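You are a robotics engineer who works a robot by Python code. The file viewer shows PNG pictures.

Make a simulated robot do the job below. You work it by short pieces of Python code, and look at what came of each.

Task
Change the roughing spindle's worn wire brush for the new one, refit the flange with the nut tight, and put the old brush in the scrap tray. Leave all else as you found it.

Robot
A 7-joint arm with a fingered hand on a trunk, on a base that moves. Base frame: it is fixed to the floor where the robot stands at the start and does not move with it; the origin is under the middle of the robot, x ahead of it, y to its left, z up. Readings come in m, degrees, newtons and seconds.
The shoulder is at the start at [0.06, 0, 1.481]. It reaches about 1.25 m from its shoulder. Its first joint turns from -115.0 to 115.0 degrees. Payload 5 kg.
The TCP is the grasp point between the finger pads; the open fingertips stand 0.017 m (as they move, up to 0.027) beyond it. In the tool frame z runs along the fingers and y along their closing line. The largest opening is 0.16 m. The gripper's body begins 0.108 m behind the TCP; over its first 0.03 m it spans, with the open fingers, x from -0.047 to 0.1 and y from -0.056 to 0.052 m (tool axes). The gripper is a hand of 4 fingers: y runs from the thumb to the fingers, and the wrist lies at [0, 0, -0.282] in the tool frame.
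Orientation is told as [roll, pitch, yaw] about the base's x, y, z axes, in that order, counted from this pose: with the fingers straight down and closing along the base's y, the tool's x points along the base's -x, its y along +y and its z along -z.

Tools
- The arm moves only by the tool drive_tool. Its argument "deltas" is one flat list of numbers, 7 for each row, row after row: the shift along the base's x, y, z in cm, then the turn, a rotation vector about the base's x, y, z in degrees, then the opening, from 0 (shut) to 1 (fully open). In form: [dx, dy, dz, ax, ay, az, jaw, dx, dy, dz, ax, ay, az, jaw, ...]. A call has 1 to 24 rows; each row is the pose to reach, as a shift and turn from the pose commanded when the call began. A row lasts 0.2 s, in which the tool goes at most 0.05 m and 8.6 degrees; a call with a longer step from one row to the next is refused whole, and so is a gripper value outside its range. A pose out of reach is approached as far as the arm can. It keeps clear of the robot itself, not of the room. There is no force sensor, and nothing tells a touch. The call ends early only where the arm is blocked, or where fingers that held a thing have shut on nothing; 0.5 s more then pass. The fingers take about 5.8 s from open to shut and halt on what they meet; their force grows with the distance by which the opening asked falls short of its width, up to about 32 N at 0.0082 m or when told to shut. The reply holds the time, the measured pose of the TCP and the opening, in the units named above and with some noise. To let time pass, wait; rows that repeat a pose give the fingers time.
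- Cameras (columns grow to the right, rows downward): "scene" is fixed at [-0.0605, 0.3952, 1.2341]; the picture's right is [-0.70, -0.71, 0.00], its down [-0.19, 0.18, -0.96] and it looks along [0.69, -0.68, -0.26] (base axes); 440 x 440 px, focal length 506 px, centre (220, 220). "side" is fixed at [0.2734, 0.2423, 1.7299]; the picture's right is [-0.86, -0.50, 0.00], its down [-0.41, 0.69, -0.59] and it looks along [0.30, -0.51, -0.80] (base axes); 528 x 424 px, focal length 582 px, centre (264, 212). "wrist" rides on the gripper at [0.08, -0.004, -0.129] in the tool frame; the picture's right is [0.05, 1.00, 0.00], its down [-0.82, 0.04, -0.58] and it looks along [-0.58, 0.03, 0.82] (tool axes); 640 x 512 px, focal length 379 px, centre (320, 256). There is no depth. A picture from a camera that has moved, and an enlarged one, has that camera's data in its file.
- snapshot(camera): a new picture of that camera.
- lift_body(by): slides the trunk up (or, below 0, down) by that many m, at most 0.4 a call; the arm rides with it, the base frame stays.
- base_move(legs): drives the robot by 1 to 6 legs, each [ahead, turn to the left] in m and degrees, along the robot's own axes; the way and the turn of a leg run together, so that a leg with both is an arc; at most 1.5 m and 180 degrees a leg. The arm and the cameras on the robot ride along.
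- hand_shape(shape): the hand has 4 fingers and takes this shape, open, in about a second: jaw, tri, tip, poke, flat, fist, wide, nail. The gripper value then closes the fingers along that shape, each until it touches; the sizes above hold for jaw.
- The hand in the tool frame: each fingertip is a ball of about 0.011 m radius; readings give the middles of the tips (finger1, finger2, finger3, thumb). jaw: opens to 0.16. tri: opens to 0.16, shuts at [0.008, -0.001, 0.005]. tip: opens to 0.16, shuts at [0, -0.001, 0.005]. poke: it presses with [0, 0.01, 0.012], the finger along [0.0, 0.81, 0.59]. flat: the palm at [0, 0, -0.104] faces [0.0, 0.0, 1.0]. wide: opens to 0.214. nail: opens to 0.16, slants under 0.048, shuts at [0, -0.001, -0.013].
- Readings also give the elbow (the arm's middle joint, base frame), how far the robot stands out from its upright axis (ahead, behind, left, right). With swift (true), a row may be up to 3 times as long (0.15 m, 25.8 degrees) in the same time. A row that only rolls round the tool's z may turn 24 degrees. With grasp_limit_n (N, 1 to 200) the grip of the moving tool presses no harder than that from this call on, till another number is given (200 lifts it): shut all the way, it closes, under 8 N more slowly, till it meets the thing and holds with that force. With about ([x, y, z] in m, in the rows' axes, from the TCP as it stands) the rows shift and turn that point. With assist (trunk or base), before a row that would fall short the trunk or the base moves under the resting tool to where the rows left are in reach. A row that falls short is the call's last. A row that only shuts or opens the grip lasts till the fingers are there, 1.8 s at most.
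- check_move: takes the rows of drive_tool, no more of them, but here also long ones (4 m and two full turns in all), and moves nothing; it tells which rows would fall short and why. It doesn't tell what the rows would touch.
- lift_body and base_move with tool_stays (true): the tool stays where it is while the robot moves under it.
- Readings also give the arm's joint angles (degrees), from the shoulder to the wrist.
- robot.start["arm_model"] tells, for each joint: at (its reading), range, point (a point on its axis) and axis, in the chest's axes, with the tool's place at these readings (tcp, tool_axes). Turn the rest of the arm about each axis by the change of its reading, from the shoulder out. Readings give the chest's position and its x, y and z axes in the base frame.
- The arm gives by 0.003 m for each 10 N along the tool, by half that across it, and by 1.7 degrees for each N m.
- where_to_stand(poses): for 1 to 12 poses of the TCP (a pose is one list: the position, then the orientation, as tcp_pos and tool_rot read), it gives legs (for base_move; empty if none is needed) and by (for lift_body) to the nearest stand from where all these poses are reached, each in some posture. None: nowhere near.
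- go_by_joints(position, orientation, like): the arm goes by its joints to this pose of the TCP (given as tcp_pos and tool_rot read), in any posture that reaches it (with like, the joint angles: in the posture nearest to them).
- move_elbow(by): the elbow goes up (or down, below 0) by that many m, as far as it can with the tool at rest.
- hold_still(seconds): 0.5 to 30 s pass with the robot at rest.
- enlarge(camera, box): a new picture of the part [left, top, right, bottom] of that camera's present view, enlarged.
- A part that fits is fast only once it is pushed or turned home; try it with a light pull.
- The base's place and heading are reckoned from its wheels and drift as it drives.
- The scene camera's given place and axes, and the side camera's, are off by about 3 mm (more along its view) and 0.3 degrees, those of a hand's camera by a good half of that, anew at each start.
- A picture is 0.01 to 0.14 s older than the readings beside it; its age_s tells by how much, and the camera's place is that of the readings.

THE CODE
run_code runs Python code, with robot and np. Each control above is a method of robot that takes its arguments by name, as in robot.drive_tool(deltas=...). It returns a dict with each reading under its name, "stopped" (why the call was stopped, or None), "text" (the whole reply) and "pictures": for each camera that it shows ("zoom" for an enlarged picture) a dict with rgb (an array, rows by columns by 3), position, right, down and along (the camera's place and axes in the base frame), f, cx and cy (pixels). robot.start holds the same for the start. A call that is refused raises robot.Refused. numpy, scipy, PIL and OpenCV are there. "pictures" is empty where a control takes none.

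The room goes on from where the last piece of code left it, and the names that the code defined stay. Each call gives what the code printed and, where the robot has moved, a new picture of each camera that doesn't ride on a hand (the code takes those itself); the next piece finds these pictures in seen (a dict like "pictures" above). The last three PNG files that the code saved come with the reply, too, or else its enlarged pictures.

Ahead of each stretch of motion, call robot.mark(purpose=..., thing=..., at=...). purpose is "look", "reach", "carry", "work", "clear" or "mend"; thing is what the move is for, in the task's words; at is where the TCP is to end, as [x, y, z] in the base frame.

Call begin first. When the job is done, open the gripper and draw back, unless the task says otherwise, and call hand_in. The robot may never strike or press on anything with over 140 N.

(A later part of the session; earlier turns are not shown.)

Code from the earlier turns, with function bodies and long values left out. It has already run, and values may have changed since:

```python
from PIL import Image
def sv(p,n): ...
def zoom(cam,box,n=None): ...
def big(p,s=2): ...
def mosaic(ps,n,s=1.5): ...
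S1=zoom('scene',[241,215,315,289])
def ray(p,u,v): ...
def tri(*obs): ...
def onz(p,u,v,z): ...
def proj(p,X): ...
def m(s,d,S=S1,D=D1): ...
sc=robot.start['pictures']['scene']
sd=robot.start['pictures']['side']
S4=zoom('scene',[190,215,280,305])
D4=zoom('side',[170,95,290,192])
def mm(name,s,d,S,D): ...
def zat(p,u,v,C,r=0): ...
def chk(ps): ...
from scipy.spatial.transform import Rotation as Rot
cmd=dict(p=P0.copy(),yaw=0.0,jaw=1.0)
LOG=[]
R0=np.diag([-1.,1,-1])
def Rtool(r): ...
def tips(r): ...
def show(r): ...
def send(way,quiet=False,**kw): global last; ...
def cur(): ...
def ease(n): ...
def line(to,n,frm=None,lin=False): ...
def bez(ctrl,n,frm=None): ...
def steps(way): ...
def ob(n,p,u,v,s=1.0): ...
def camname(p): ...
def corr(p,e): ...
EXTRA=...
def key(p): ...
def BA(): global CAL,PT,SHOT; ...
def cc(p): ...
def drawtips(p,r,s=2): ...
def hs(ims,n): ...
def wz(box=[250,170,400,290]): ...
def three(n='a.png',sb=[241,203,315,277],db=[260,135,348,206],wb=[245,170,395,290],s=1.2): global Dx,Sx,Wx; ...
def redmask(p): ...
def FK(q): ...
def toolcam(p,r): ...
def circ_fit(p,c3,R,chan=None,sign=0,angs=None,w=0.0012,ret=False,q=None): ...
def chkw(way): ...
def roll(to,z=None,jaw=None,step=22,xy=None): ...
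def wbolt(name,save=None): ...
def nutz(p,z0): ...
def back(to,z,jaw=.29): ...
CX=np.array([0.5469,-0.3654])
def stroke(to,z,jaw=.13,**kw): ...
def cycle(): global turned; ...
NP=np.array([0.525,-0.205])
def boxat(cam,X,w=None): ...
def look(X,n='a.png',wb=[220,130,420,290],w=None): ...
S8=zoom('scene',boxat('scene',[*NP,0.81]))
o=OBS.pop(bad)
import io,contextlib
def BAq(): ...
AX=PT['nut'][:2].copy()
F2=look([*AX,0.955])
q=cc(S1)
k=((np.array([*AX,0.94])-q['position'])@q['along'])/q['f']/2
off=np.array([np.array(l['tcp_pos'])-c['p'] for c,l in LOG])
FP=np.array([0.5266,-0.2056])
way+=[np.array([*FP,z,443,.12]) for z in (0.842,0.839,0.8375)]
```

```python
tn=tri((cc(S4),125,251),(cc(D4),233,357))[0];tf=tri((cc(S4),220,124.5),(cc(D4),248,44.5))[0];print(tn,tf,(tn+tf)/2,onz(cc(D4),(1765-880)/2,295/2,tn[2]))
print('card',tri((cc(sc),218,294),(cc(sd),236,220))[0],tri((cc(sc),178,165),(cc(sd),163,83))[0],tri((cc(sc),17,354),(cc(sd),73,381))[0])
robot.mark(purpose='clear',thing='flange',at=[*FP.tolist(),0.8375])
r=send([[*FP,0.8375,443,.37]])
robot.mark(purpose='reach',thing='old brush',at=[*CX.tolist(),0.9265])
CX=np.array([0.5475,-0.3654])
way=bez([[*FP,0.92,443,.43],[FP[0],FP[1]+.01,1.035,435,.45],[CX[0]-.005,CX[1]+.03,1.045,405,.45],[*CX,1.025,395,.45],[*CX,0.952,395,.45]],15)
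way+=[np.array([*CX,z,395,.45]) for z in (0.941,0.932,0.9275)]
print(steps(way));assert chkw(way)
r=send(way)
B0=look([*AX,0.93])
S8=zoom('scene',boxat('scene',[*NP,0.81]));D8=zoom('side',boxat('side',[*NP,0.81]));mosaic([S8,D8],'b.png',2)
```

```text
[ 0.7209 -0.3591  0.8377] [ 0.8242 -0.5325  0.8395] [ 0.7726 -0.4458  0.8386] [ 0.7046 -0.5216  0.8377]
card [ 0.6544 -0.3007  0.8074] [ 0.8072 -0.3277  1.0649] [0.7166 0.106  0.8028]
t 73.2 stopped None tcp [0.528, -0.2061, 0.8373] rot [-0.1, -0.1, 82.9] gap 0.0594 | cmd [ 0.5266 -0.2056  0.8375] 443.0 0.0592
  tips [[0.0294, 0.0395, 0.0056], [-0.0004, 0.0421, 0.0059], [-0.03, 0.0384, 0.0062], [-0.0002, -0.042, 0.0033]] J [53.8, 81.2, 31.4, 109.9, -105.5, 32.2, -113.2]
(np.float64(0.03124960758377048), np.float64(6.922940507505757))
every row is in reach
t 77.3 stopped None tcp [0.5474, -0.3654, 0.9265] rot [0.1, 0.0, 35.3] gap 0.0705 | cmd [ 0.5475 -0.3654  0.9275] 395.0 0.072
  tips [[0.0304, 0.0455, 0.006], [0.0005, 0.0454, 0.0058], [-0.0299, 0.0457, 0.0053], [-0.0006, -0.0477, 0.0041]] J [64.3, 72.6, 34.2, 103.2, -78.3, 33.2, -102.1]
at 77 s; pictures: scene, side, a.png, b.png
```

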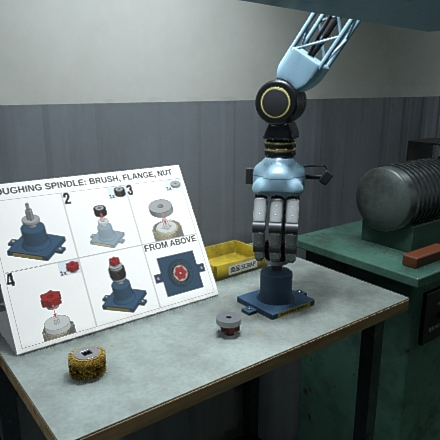

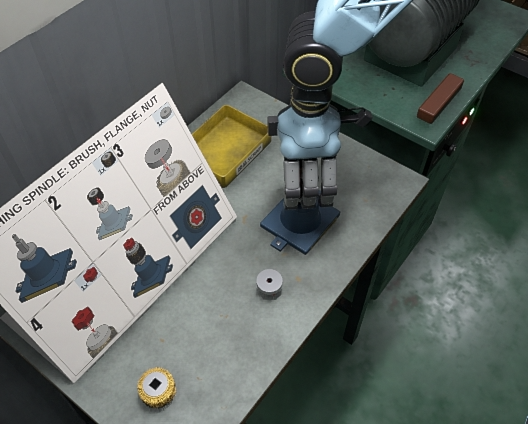

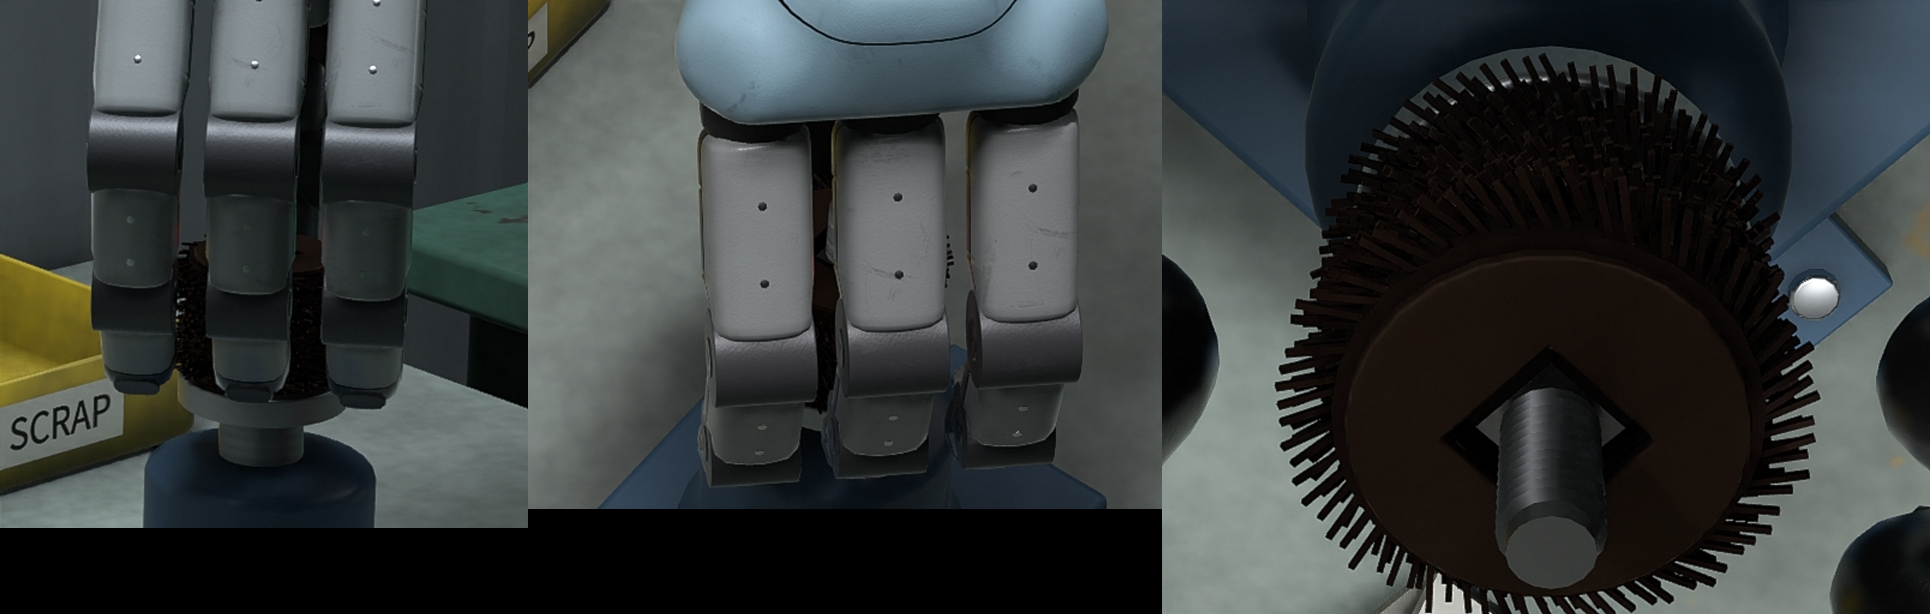

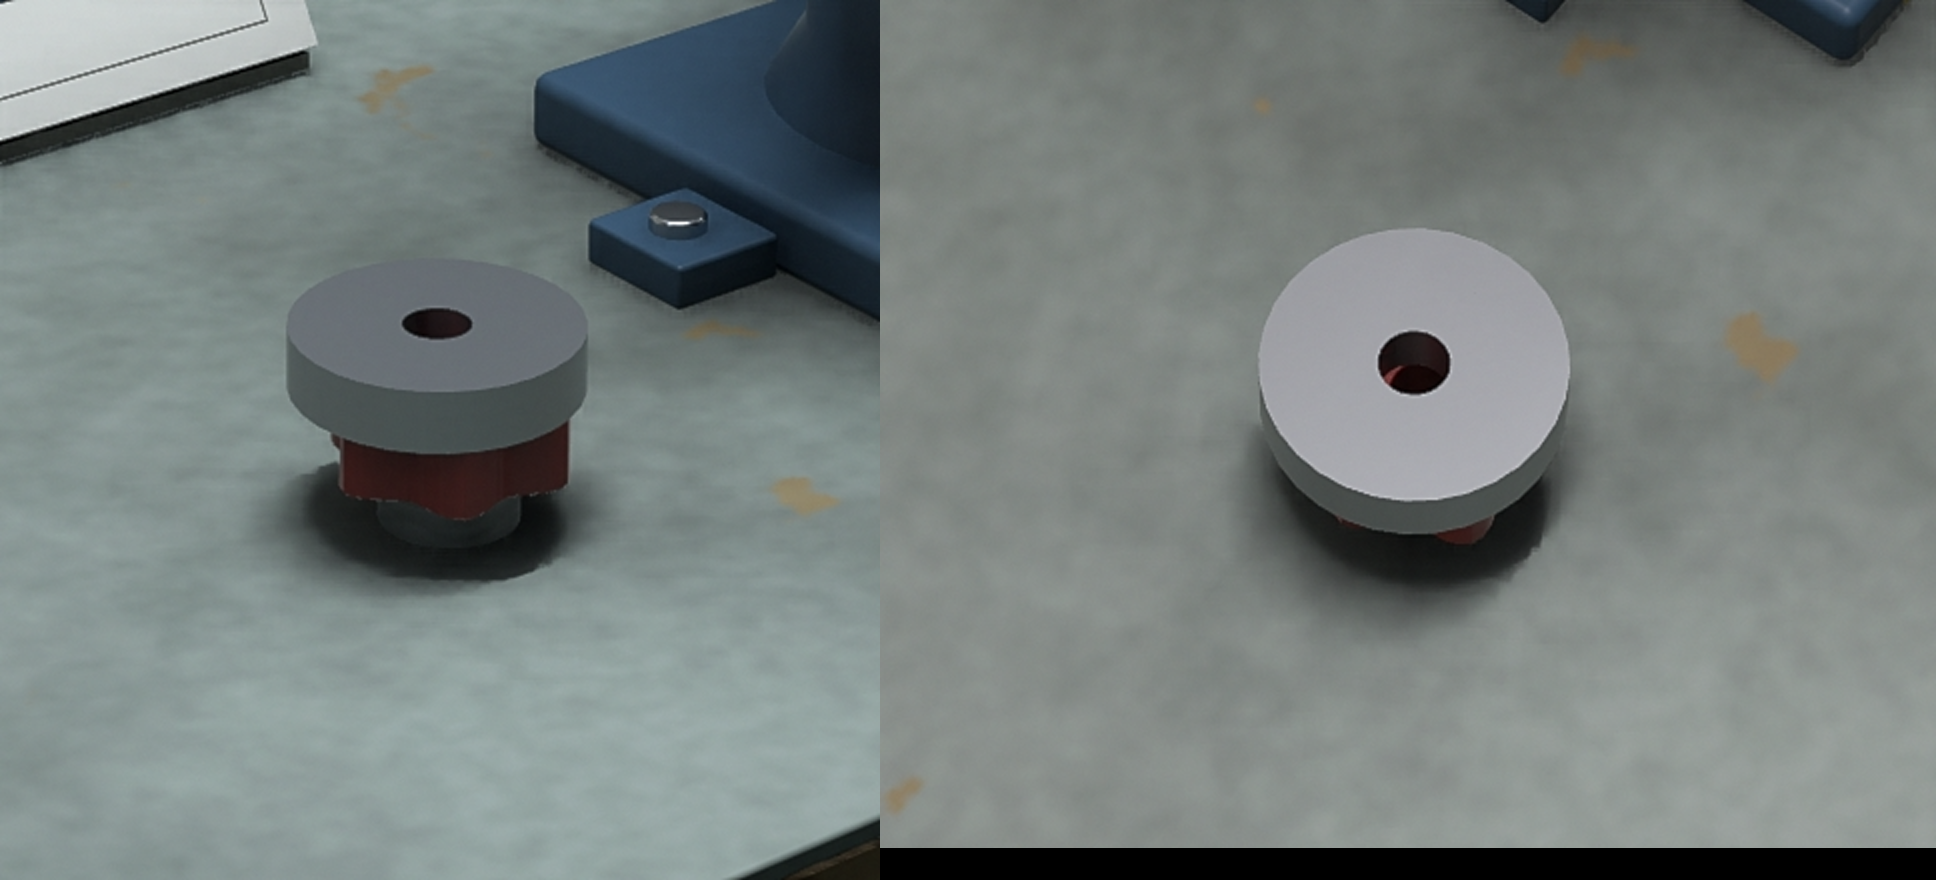

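```python
W=B0[2];wp=lambda u,v:((u-1162)/1.2,v/1.2);dp=lambda u,v:((u-528)/1.2,v/1.2);sp=lambda u,v:(u/1.2,v/1.2)
ob('stud',W,*wp(1551,553));ob('bolt1',W,*wp(1816,297),1.5)
ob('fl2',S8,437.5/2,323.5/2);ob('fl2',D8,(1414-880)/2,362/2)
BAq();print(PT['fl2']);AX=PT['nut'][:2].copy()
c3=[onz(cc(W),*wp(*p),0.9346) for p in [(1441,439),(1549,346),(1654,439)]];print(c3)
for e in (c3[1]-c3[0],c3[2]-c3[1],c3[2]-c3[0]):print(np.linalg.norm(e),np.degrees(np.arctan2(e[1],e[0])))
r=send([[*CX,0.9275,395,.2]],grasp_limit_n=20)
B1=look([*AX,0.93],'b.png')
robot.mark(purpose='carry',thing='old brush',at=[0.77,-0.46,0.83])
r=send([[*CX,z,395,.2] for z in (0.9285,0.931,0.936,0.943,0.952,0.962,0.972,0.982,0.990,0.995)])
B2=look([*AX,0.95])
```

```text
cost 31.78071823469871 n 63
{'scene': array([ 0.9698, -1.4209, -4.5355,  0.4309,  0.0393,  0.005 ]), 'side': array([-2.0555, -0.9417, -0.2927, -0.174 ,  0.0301,  0.0838]), 'wrist': array([-0.9507, -0.5078,  1.1841, -0.0824, -0.0026,  0.0415])}
big res []
{'nut': array([ 0.5478, -0.3658,  0.9669]), 'stud': array([ 0.5478, -0.3657,  0.9527]), 'nut2': array([ 0.5239, -0.2058,  0.8207])}
[ 0.5252 -0.2043  0.8308]
[array([ 0.5544, -0.3741,  0.9346]), array([ 0.5397, -0.3723,  0.9346]), array([ 0.5415, -0.3578,  0.9346])]
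0.014806478538736425 172.97482254609778
0.014636768848879341 82.75252572088257
0.020779440692631695 128.19520479654324
t 78.8 stopped None tcp [0.5484, -0.3662, 0.9268] rot [0.1, 0.0, 35.2] gap 0.0471 | cmd [ 0.5475 -0.3654  0.9275] 395.0 0.032
  tips [[0.0299, 0.0259, 0.0043], [0.0003, 0.0393, 0.0057], [-0.0297, 0.0266, 0.0035], [0.0002, -0.0356, 0.0045]] J [64.4, 72.7, 34.3, 102.9, -78.0, 33.4, -102.4]
t 81.3 stopped None tcp [0.5474, -0.3643, 0.9935] rot [0.1, 0.0, 35.3] gap 0.0461 | cmd [ 0.5475 -0.3654  0.995 ] 395.0 0.032
  tips [[0.0303, 0.0258, 0.0052], [0.0004, 0.04, 0.0064], [-0.0297, 0.0266, 0.0035], [0.0007, -0.0351, 0.0027]] J [66.8, 66.6, 37.9, 107.1, -73.5, 36.0, -105.1]
at 81 s; pictures: scene, side, b.png, a.png
```

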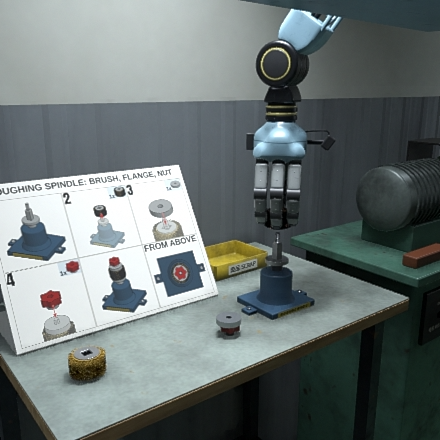

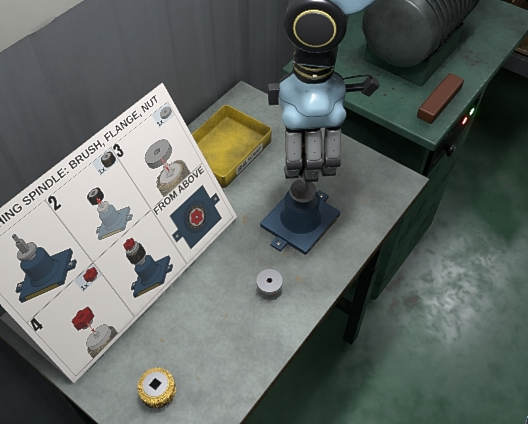

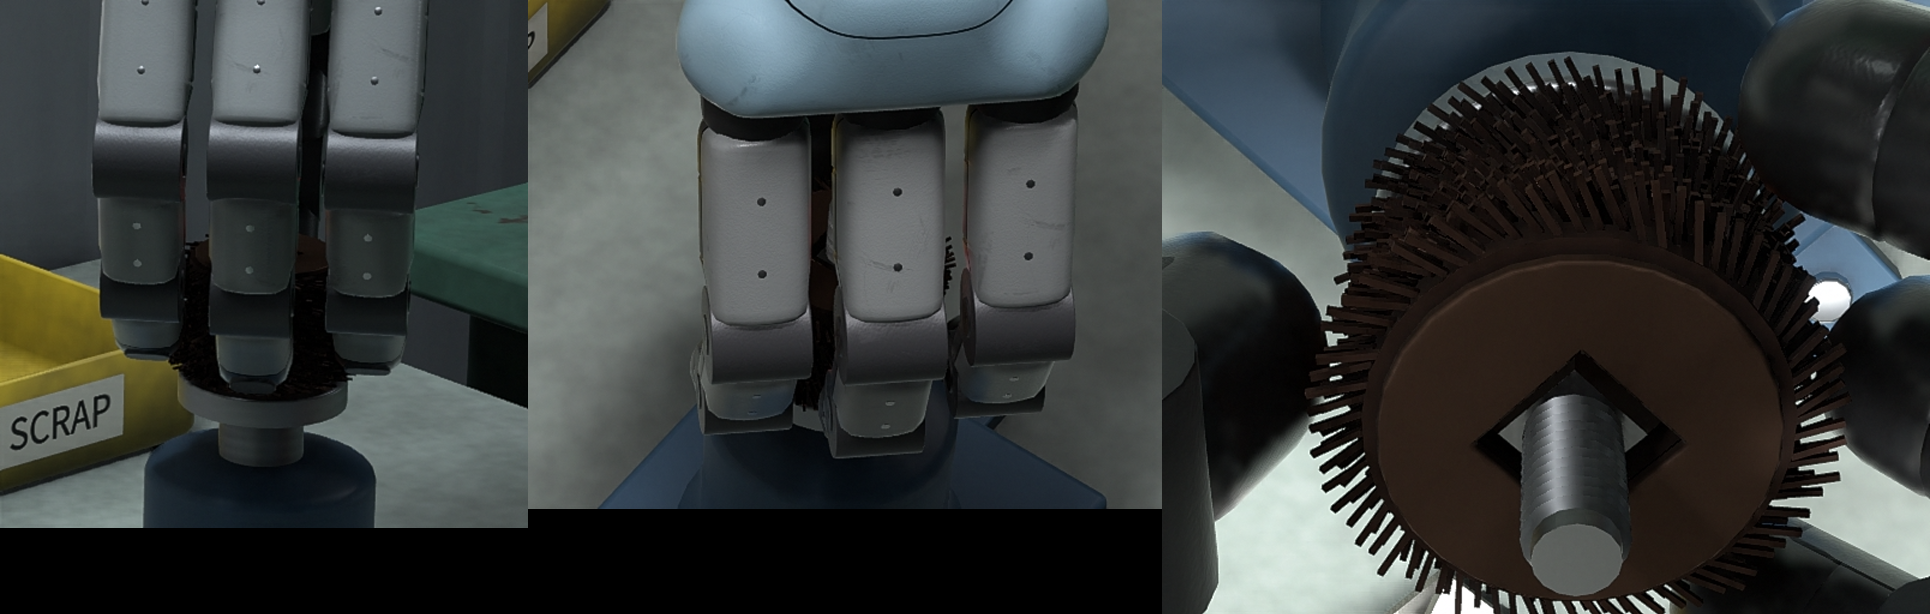

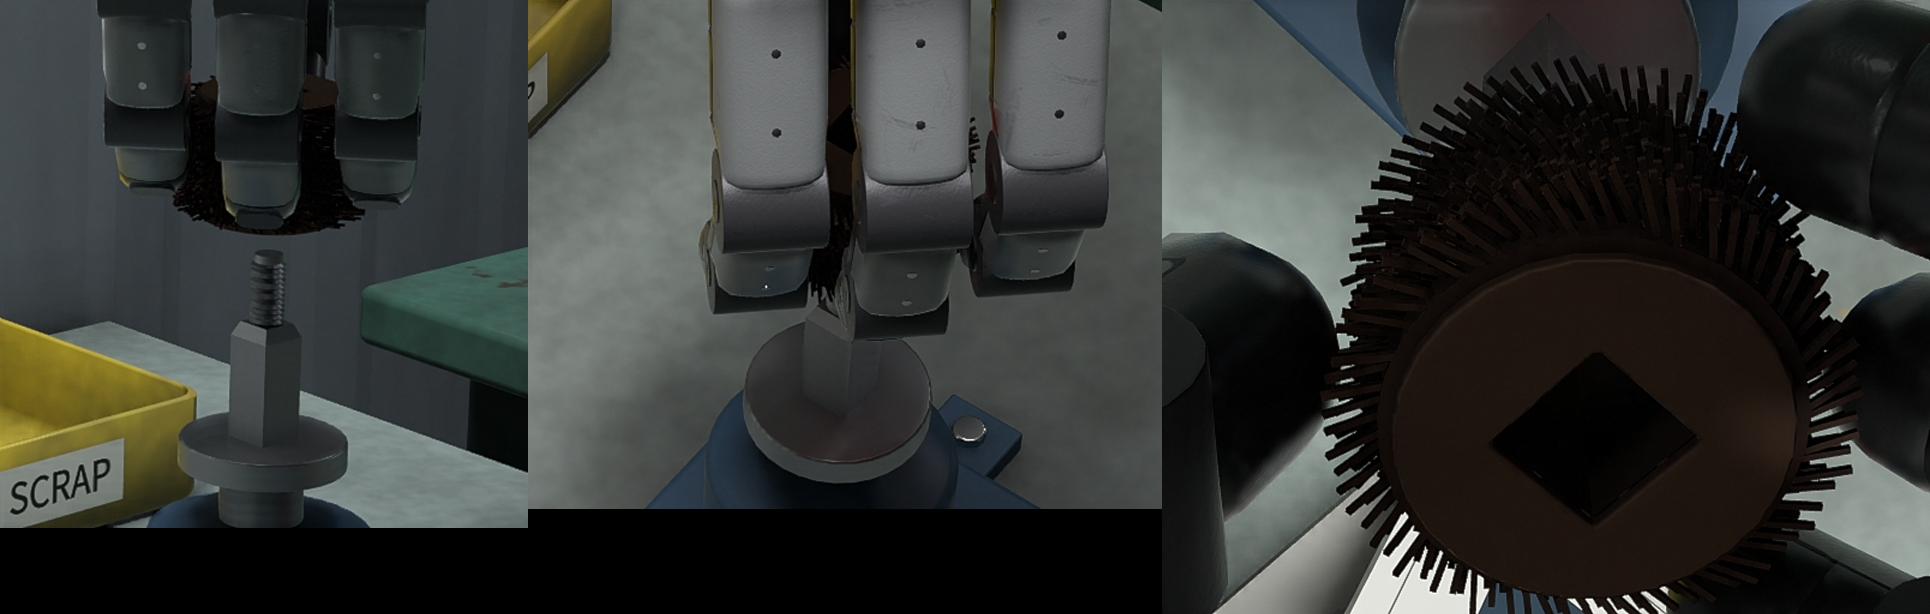

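```python
print('tray floor',tri((cc(S4),437/2,376/2),(cc(D4),(1381-880)/2,208/2)))
TP=np.array([0.769,-0.455])
robot.mark(purpose='carry',thing='old brush',at=[*TP.tolist(),0.831])
way=bez([[CX[0]+.01,CX[1]-.004,1.02,392,.2],[TP[0]-.04,TP[1]+.012,1.035,356,.2],[TP[0]+.004,TP[1],0.96,353,.2],[*TP,0.845,353,.2]],16)
way+=[np.array([*TP,z,353,.2]) for z in (0.837,0.833,0.831)]
print(steps(way));assert chkw(way)
r=send(way)
B3=look([*TP,0.84],w=1.3,wb=[120,50,520,370])
S9=zoom('scene',[241,215,315,289]);D9=zoom('side',[260,148,348,219]);mosaic([S9,D9],'b.png',2)
```

```text
tray floor (array([ 0.8201, -0.5266,  0.8055]), [9.673072046309653e-06, 9.673072046179464e-06])
(np.float64(0.0315627089616009), np.float64(5.5688447759383735))
every row is in reach
t 85.4 stopped None tcp [0.7692, -0.4558, 0.8302] rot [0.1, -0.2, -7.1] gap 0.046 | cmd [ 0.769 -0.455  0.831] 353.0 0.032
  tips [[0.0303, 0.0258, 0.0052], [0.0004, 0.04, 0.0064], [-0.0297, 0.0266, 0.0035], [-0.0003, -0.0354, 0.0039]] J [48.2, 96.9, 40.5, 46.3, -55.8, 50.9, -94.1]
at 85 s; pictures: scene, side, a.png, b.png
```

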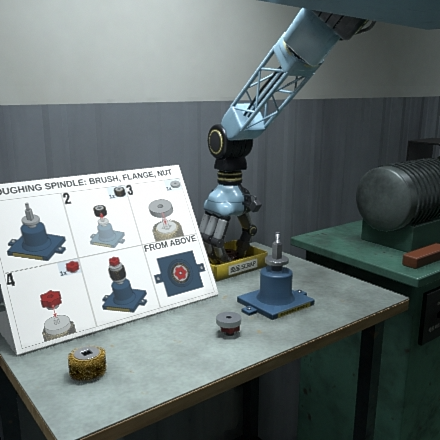

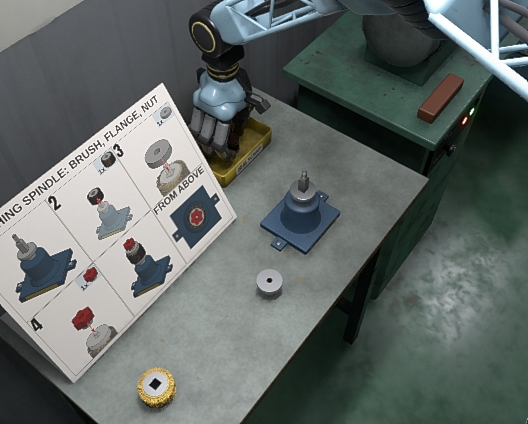

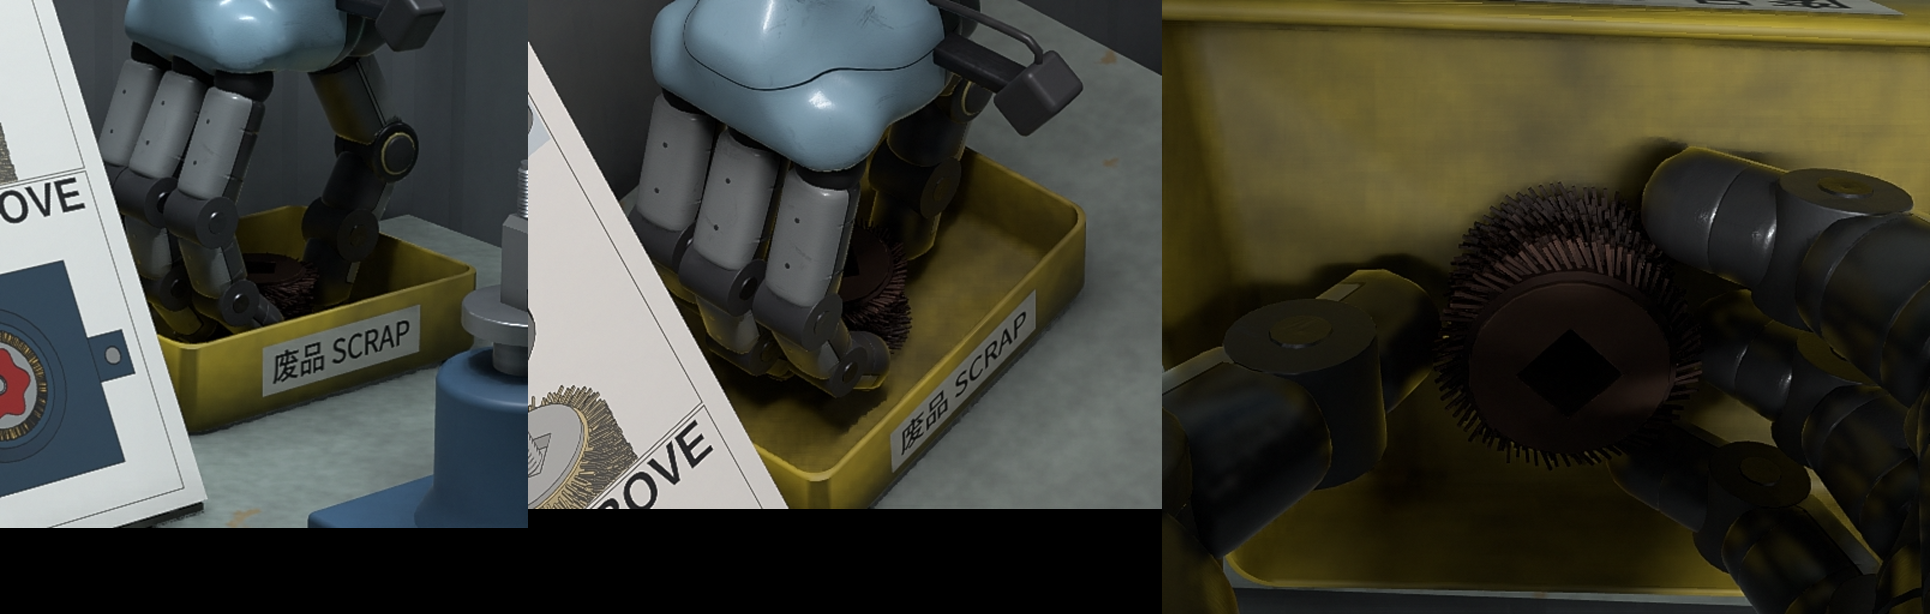

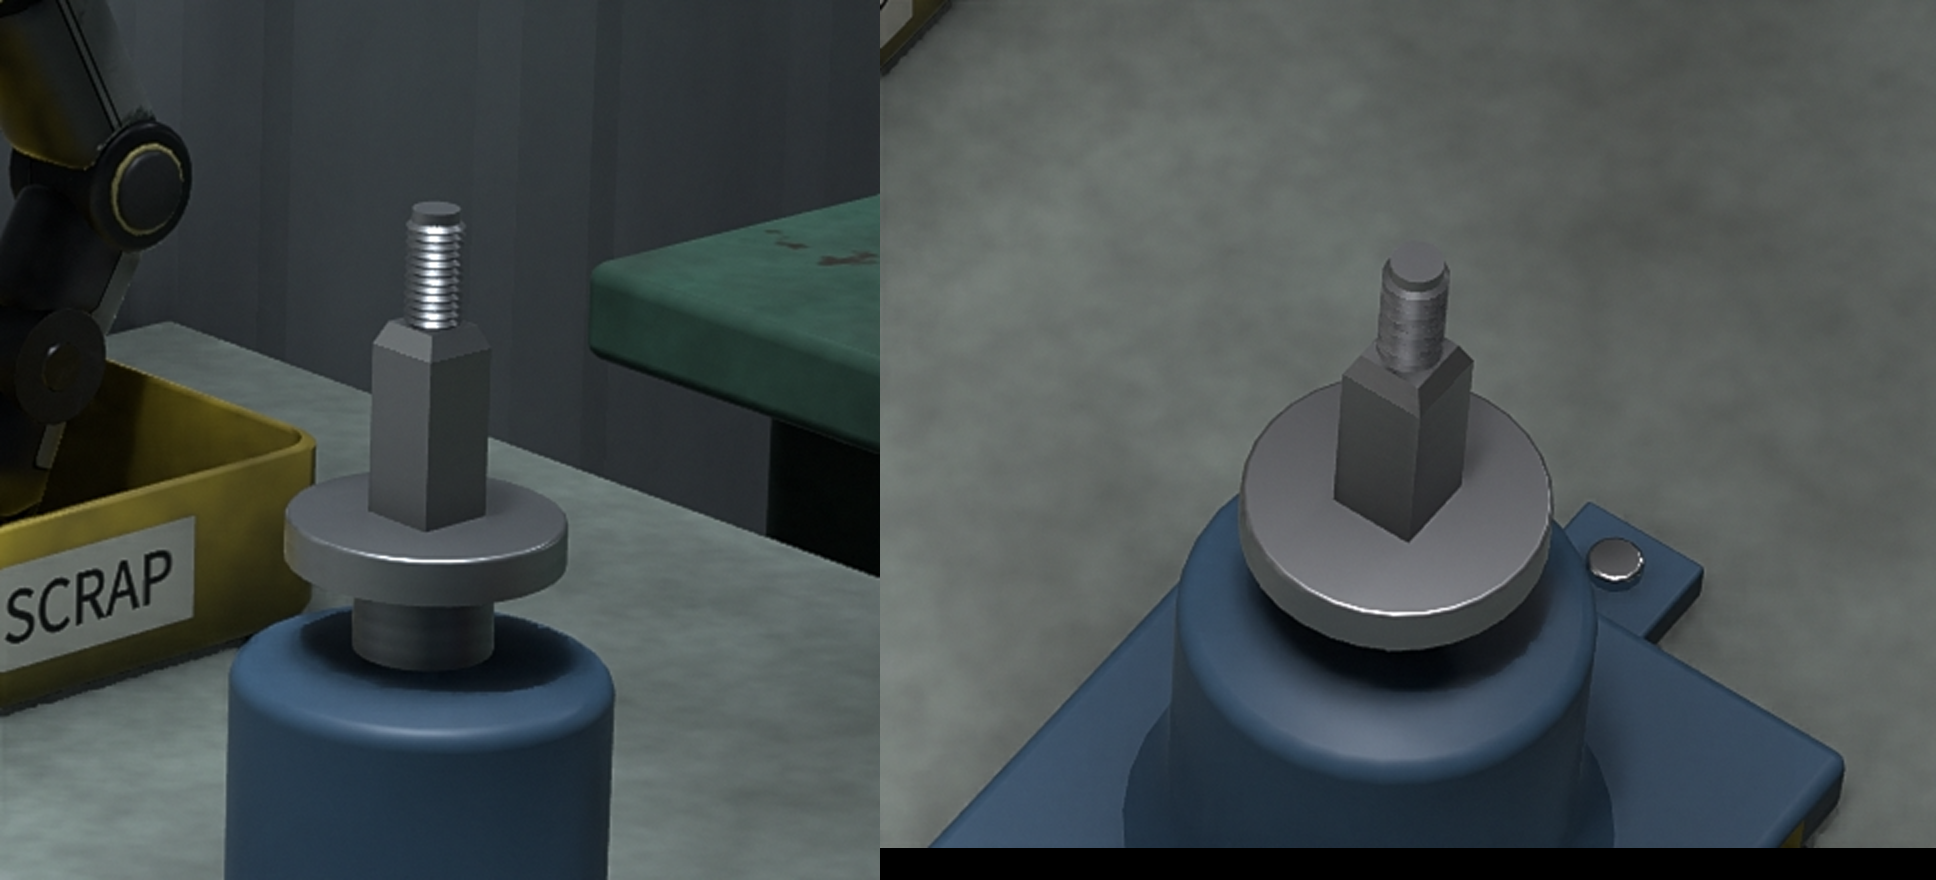

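```python
sh=[tri((cc(S9),s[0]/2,s[1]/2),(cc(D9),(d[0]-880)/2,d[1]/2))[0] for s,d in [((372,344),(1342,375)),((431,362),(1419,417)),((491,348),(1474,361)),((368,510),(1334,499)),((426,531),(1409,543)),((487,514),(1463,484)),((433,338),(1418,389))]]
print(np.array(sh))
for i,j in((0,1),(1,2),(0,2),(3,4),(4,5),(3,5)):
    e=sh[j]-sh[i];print(round(np.linalg.norm(e),4),round(np.degrees(np.arctan2(e[1],e[0])),1))
sq=np.array([PT['sq%d'%i] for i in range(4)]);NB=sq.mean(0);print(NB)
for i in range(4):
    e=sq[(i+1)%4]-sq[i];print(round(np.linalg.norm(e),4),round(np.degrees(np.arctan2(e[1],e[0])),1))
from scipy.spatial import cKDTree
c0,c1,c2=np.array([0.6544,-0.3007,0.805]),np.array([0.8072,-0.3277,1.065]),np.array([0.7166,0.106,0.803])
card=np.array([c0+(c1-c0)*a+(c2-c0)*b for a in np.linspace(0,1,40) for b in np.linspace(0,1,50)]+[c1+np.array([.08,-.012,-.265])*a for a in np.linspace(0,1,30)])
spin=np.array([[AX[0]+r_*np.cos(t),AX[1]+r_*np.sin(t),z] for r_,z in((.005,.953),(.01,.93),(.024,.9),(.033,.875)) for t in np.linspace(0,6.28,20)])
hand=np.array([[x,y,z] for x in np.linspace(-.045,.045,5) for z,ya,yb in((.02,-.06,.06),(-.02,-.08,.08),(-.06,-.095,.085),(-.12,-.06,.06),(-.2,-.05,.05),(-.3,-.06,.06)) for y in np.linspace(ya,yb,9)]+[[.1,0,-.12],[.1,0,-.15]])
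def clear(way,obs):
    T=cKDTree(obs);return np.array([T.query(w[:3]+hand@(Rot.from_euler('z',w[3],degrees=True).as_matrix()@R0).T)[0].min() for w in way])
from scipy.interpolate import CubicSpline,splprep,splev
def smooth(pts,n):
    P=np.array([cur()]+[np.array(p,float) for p in pts]);from scipy.interpolate import BSpline
    k=3;m_=len(P);t=np.r_[[0]*k,np.linspace(0,1,m_-k+1),[1]*k];B=BSpline(t,P,k);Q=B(np.linspace(0,1,600))
    L=np.r_[0,np.cumsum(np.linalg.norm(np.diff(Q[:,:3],axis=0),axis=1))];L/=L[-1]
    return [np.array([np.interp(s,L,Q[:,j]) for j in range(5)]) for s in ease(n)]
BP=np.array([NB[0]+.001,NB[1]+.0003])
cmd['jaw']=.42
way=smooth([[*TP,0.90,353,.45],[.755,-.455,1.0,358,.49],[.60,-.40,1.04,385,.49],[.565,-.15,1.0,425,.49],[*BP,.96,445,.49],[*BP,.90,445,.49],[*BP,.868,445,.49]],24)
print(steps(way));print(clear(way,card).round(3));print(clear(way,spin).round(3));cmd['jaw']=.2;chkw(way)
```

```text
[[ 0.5559 -0.3598  0.9287]
 [ 0.542  -0.3584  0.929 ]
 [ 0.54   -0.3721  0.9289]
 [ 0.5557 -0.3599  0.8991]
 [ 0.5417 -0.3581  0.8992]
 [ 0.54   -0.3724  0.8992]
 [ 0.5435 -0.3605  0.9324]]
0.0139 174.0
0.0138 -98.2
0.02 -142.3
0.0141 172.8
0.0144 -97.0
0.0201 -141.6
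[0.5863 0.0489 0.8351]
0.0155 -95.1
0.0153 174.3
0.0153 85.6
0.0155 -5.0
(np.float64(0.0443933184972776), np.float64(8.085000592584379))
[0.051 0.049 0.047 0.046 0.044 0.038 0.044 0.062 0.089 0.101 0.091 0.094
 0.103 0.11  0.115 0.119 0.121 0.121 0.119 0.112 0.101 0.089 0.079 0.071]
[0.137 0.142 0.148 0.146 0.143 0.134 0.111 0.08  0.06  0.055 0.054 0.06
 0.08  0.114 0.154 0.191 0.228 0.261 0.29  0.308 0.317 0.316 0.311 0.306]
every row is in reach
at 85 s; pictures: scene, side
```

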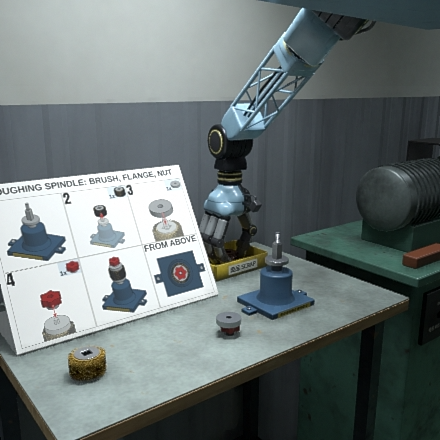

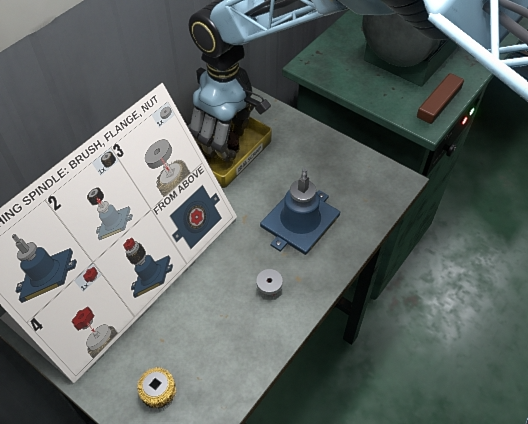

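```python
robot.mark(purpose='clear',thing='old brush',at=[*TP.tolist(),0.831])
r=send([[*TP,0.831,353,.42]])
robot.mark(purpose='reach',thing='new brush',at=[*BP.tolist(),0.827])
r=send(way)
N0=look(NB)
mosaic([zoom('side',[170,95,290,192]),Wx],'b.png',1.6)
```

```text
t 87.1 stopped None tcp [0.7691, -0.4549, 0.8299] rot [0.0, -0.2, -7.1] gap 0.0671 | cmd [ 0.769 -0.455  0.831] 353.0 0.0672
  tips [[0.0299, 0.0434, 0.0063], [0.0005, 0.0444, 0.0057], [-0.0296, 0.0436, 0.0064], [-0.0003, -0.0453, 0.0037]] J [48.1, 97.0, 40.4, 46.1, -55.8, 50.8, -94.1]
t 92.4 stopped None tcp [0.587, 0.0497, 0.8664] rot [-0.1, -0.2, 84.9] gap 0.0769 | cmd [0.5873 0.0492 0.868 ] 445.0 0.0784
  tips [[0.0291, 0.0494, 0.0054], [-0.0002, 0.0498, 0.0059], [-0.0302, 0.0479, 0.0062], [0.0, -0.0514, 0.0039]] J [29.3, 81.2, 37.9, 110.1, -101.8, 38.1, -92.7]
at 92 s; pictures: scene, side, a.png, b.png
```

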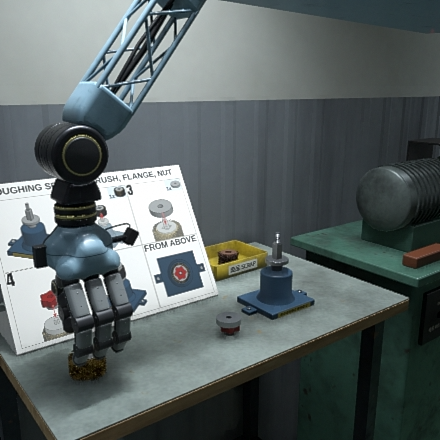

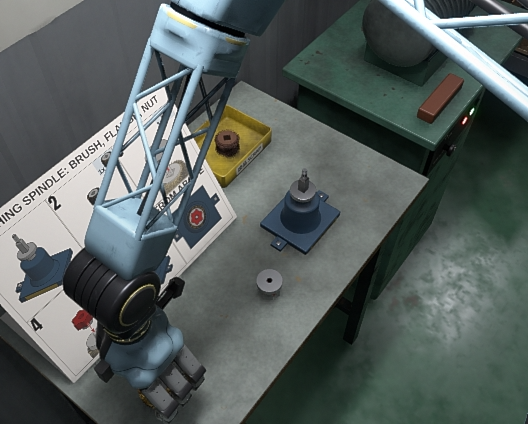

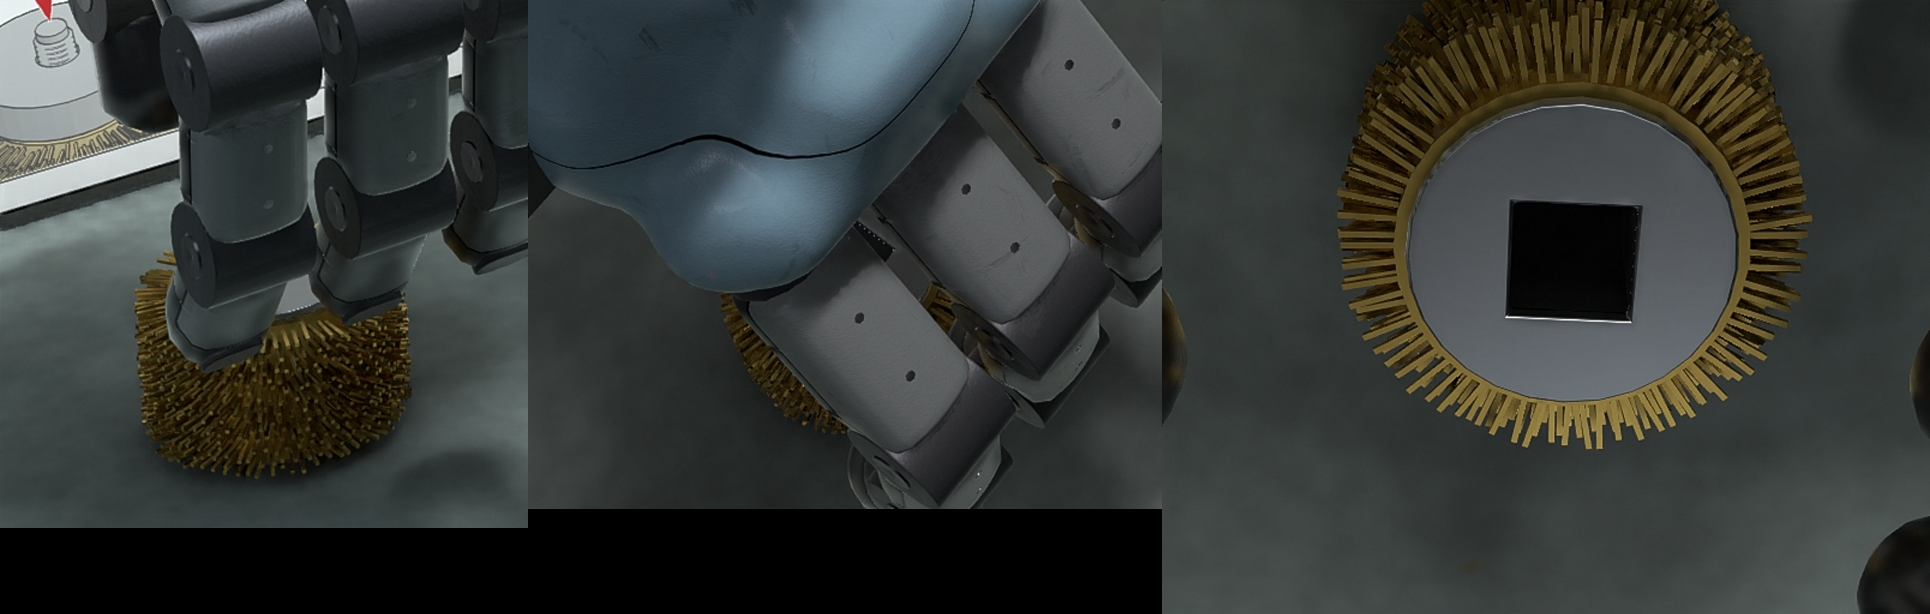

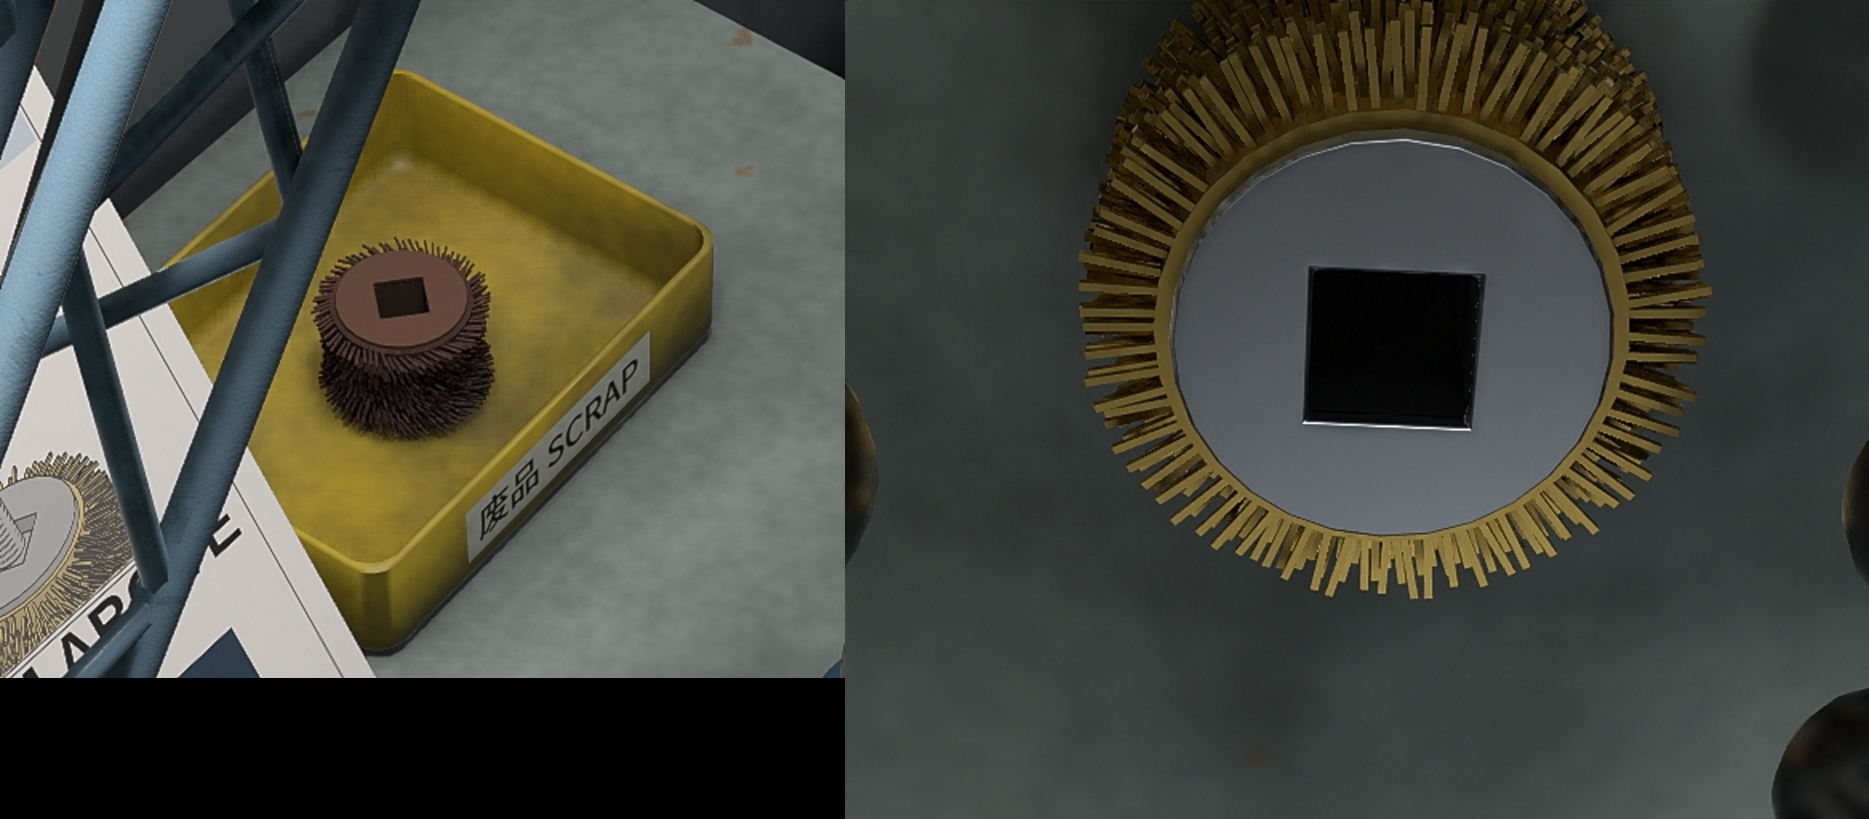

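```python
W=N0[2];cw=[((u-845)/1.6,v/1.6) for u,v in [(1302,424),(1309,266),(1487,274),(1472,431)]]
X=np.array([onz(cc(W),*c,0.8351) for c in cw]);print(X.mean(0),NB)
for i,c in enumerate(cw): ob('sq%d'%i,W,*c)
BAq();NB=np.mean([PT['sq%d'%i] for i in range(4)],0);AX=PT['nut'][:2].copy();print(NB)
assert np.linalg.norm(NB[:2]-BP)<0.005
BP=NB[:2]+[0.0015,0.0]
robot.mark(purpose='reach',thing='new brush',at=[*BP.tolist(),0.827])
way=line([*BP,0.828,445,.44],5)+[np.array([*BP,0.828,445,.22])]
r=send(way,grasp_limit_n=20)
N1=look(NB)
```

```text
[0.5871 0.0499 0.8351] [0.5863 0.0489 0.8351]
cost 36.36220147845733 n 71
{'scene': array([ 0.3708, -1.7367, -5.2132,  0.4104,  0.0728,  0.069 ]), 'side': array([-2.0568, -1.3944, -0.9412, -0.2039,  0.0255,  0.155 ]), 'wrist': array([-0.772 , -0.8113,  1.3222, -0.1081, -0.0347,  0.0706])}
big res []
{'nut': array([ 0.5478, -0.3659,  0.9667]), 'stud': array([ 0.5477, -0.3658,  0.9525]), 'nut2': array([ 0.524 , -0.2056,  0.8205])}
[0.5867 0.0493 0.8352]
t 95.0 stopped None tcp [0.5876, 0.049, 0.8269] rot [-0.2, -0.2, 84.9] gap 0.0475 | cmd [0.5882 0.0493 0.828 ] 445.0 0.0352
  tips [[0.0297, 0.0281, 0.0033], [0.0006, 0.0427, 0.0074], [-0.0301, 0.0298, 0.0052], [-0.0006, -0.0332, 0.0029]] J [28.4, 85.3, 36.2, 106.5, -104.4, 37.2, -92.1]
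at 95 s; pictures: scene, side, a.png
```

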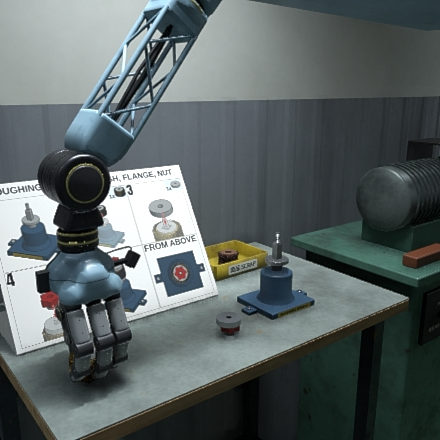

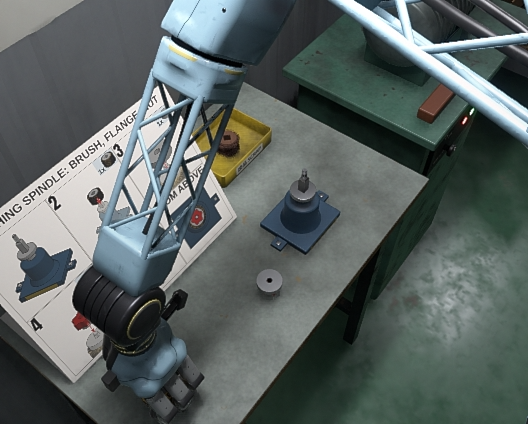

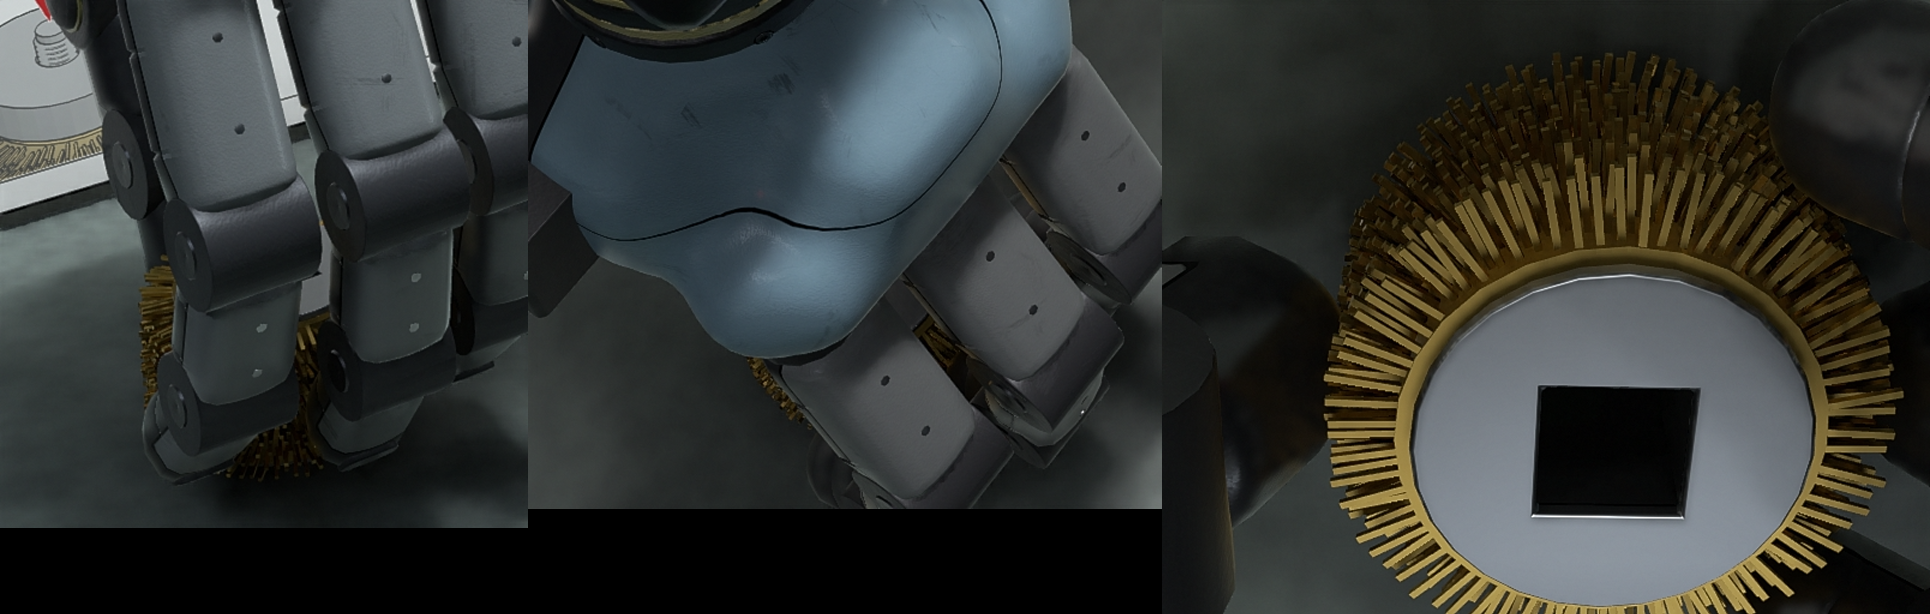

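```python
def sqpose(p,cs_,z):
    X=np.array([onz(cc(p),*c,z) for c in cs_]);E=[X[(i+1)%4]-X[i] for i in range(4)]
    an=[(np.degrees(np.arctan2(e[1],e[0]))+45)%90-45 for e in E];print('centre',X.mean(0),'sides',np.array([np.linalg.norm(e) for e in E])*1e3,'ang',np.round(an,1),np.mean(an));return X.mean(0),np.mean(an)
c,an=sqpose(N1[2],[wp(*p) for p in [(1531,517),(1537,385),(1701,388),(1685,519)]],0.8352)
sqpose(N0[2],cw,0.8352)
dy=-7.2-an;o2=Rot.from_euler('z',dy,degrees=True).apply(c-cmd['p']);print(dy,o2)
YB=445+dy;T=AX-o2[:2]
robot.mark(purpose='carry',thing='new brush',at=[*T.tolist(),0.928])
way=smooth([[*BP,0.88,445,.22],[BP[0]-.005,BP[1]-.03,0.97,445,.22],[.56,-.2,1.025,YB,.22],[T[0],T[1]+.01,1.025,YB,.22],[*T,0.988,YB,.22]],19)
print(steps(way));print(np.array(way)[-6:]);assert chkw(way)
r=send(way)
N2=look([*AX,0.97])
mosaic([Sx,Dx],'b.png',2);Image.fromarray(big(Wx,2)).save('c.png')
```

```text
centre [0.5829 0.0501 0.8352] sides [15.6829 15.6035 15.6001 15.6085] ang [-4.5 -3.3 -4.5 -3. ] -3.816971529414552
centre [0.5867 0.0493 0.8352] sides [15.6646 15.5581 15.6363 15.6504] ang [-5.4 -5.  -5.  -4.8] -5.053361141776087
-3.3830284705854483 [-0.0053  0.0011  0.0072]
(np.float64(0.03685867695897172), np.float64(0.45154105797524835))
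[[  0.5576  -0.2713   1.0209 441.8042   0.22  ]
 [  0.556   -0.3006   1.0201 441.7096   0.22  ]
 [  0.5547  -0.3263   1.0165 441.6536   0.22  ]
 [  0.5537  -0.3472   1.0095 441.6262   0.22  ]
 [  0.5532  -0.3612   0.999  441.6177   0.22  ]
 [  0.5531  -0.367    0.988  441.617    0.22  ]]
every row is in reach
t 99.3 stopped None tcp [0.5551, -0.3653, 0.9861] rot [0.0, -0.2, 81.7] gap 0.0447 | cmd [ 0.5531 -0.367   0.988 ] 441.6 0.0352
  tips [[0.0299, 0.0273, 0.005], [-0.0004, 0.0402, 0.0071], [-0.0294, 0.0273, 0.0041], [-0.0004, -0.0338, 0.0039]] J [67.6, 68.4, 39.5, 105.9, -74.6, 37.6, -151.4]
at 99 s; pictures: scene, side, a.png, b.png, c.png
```

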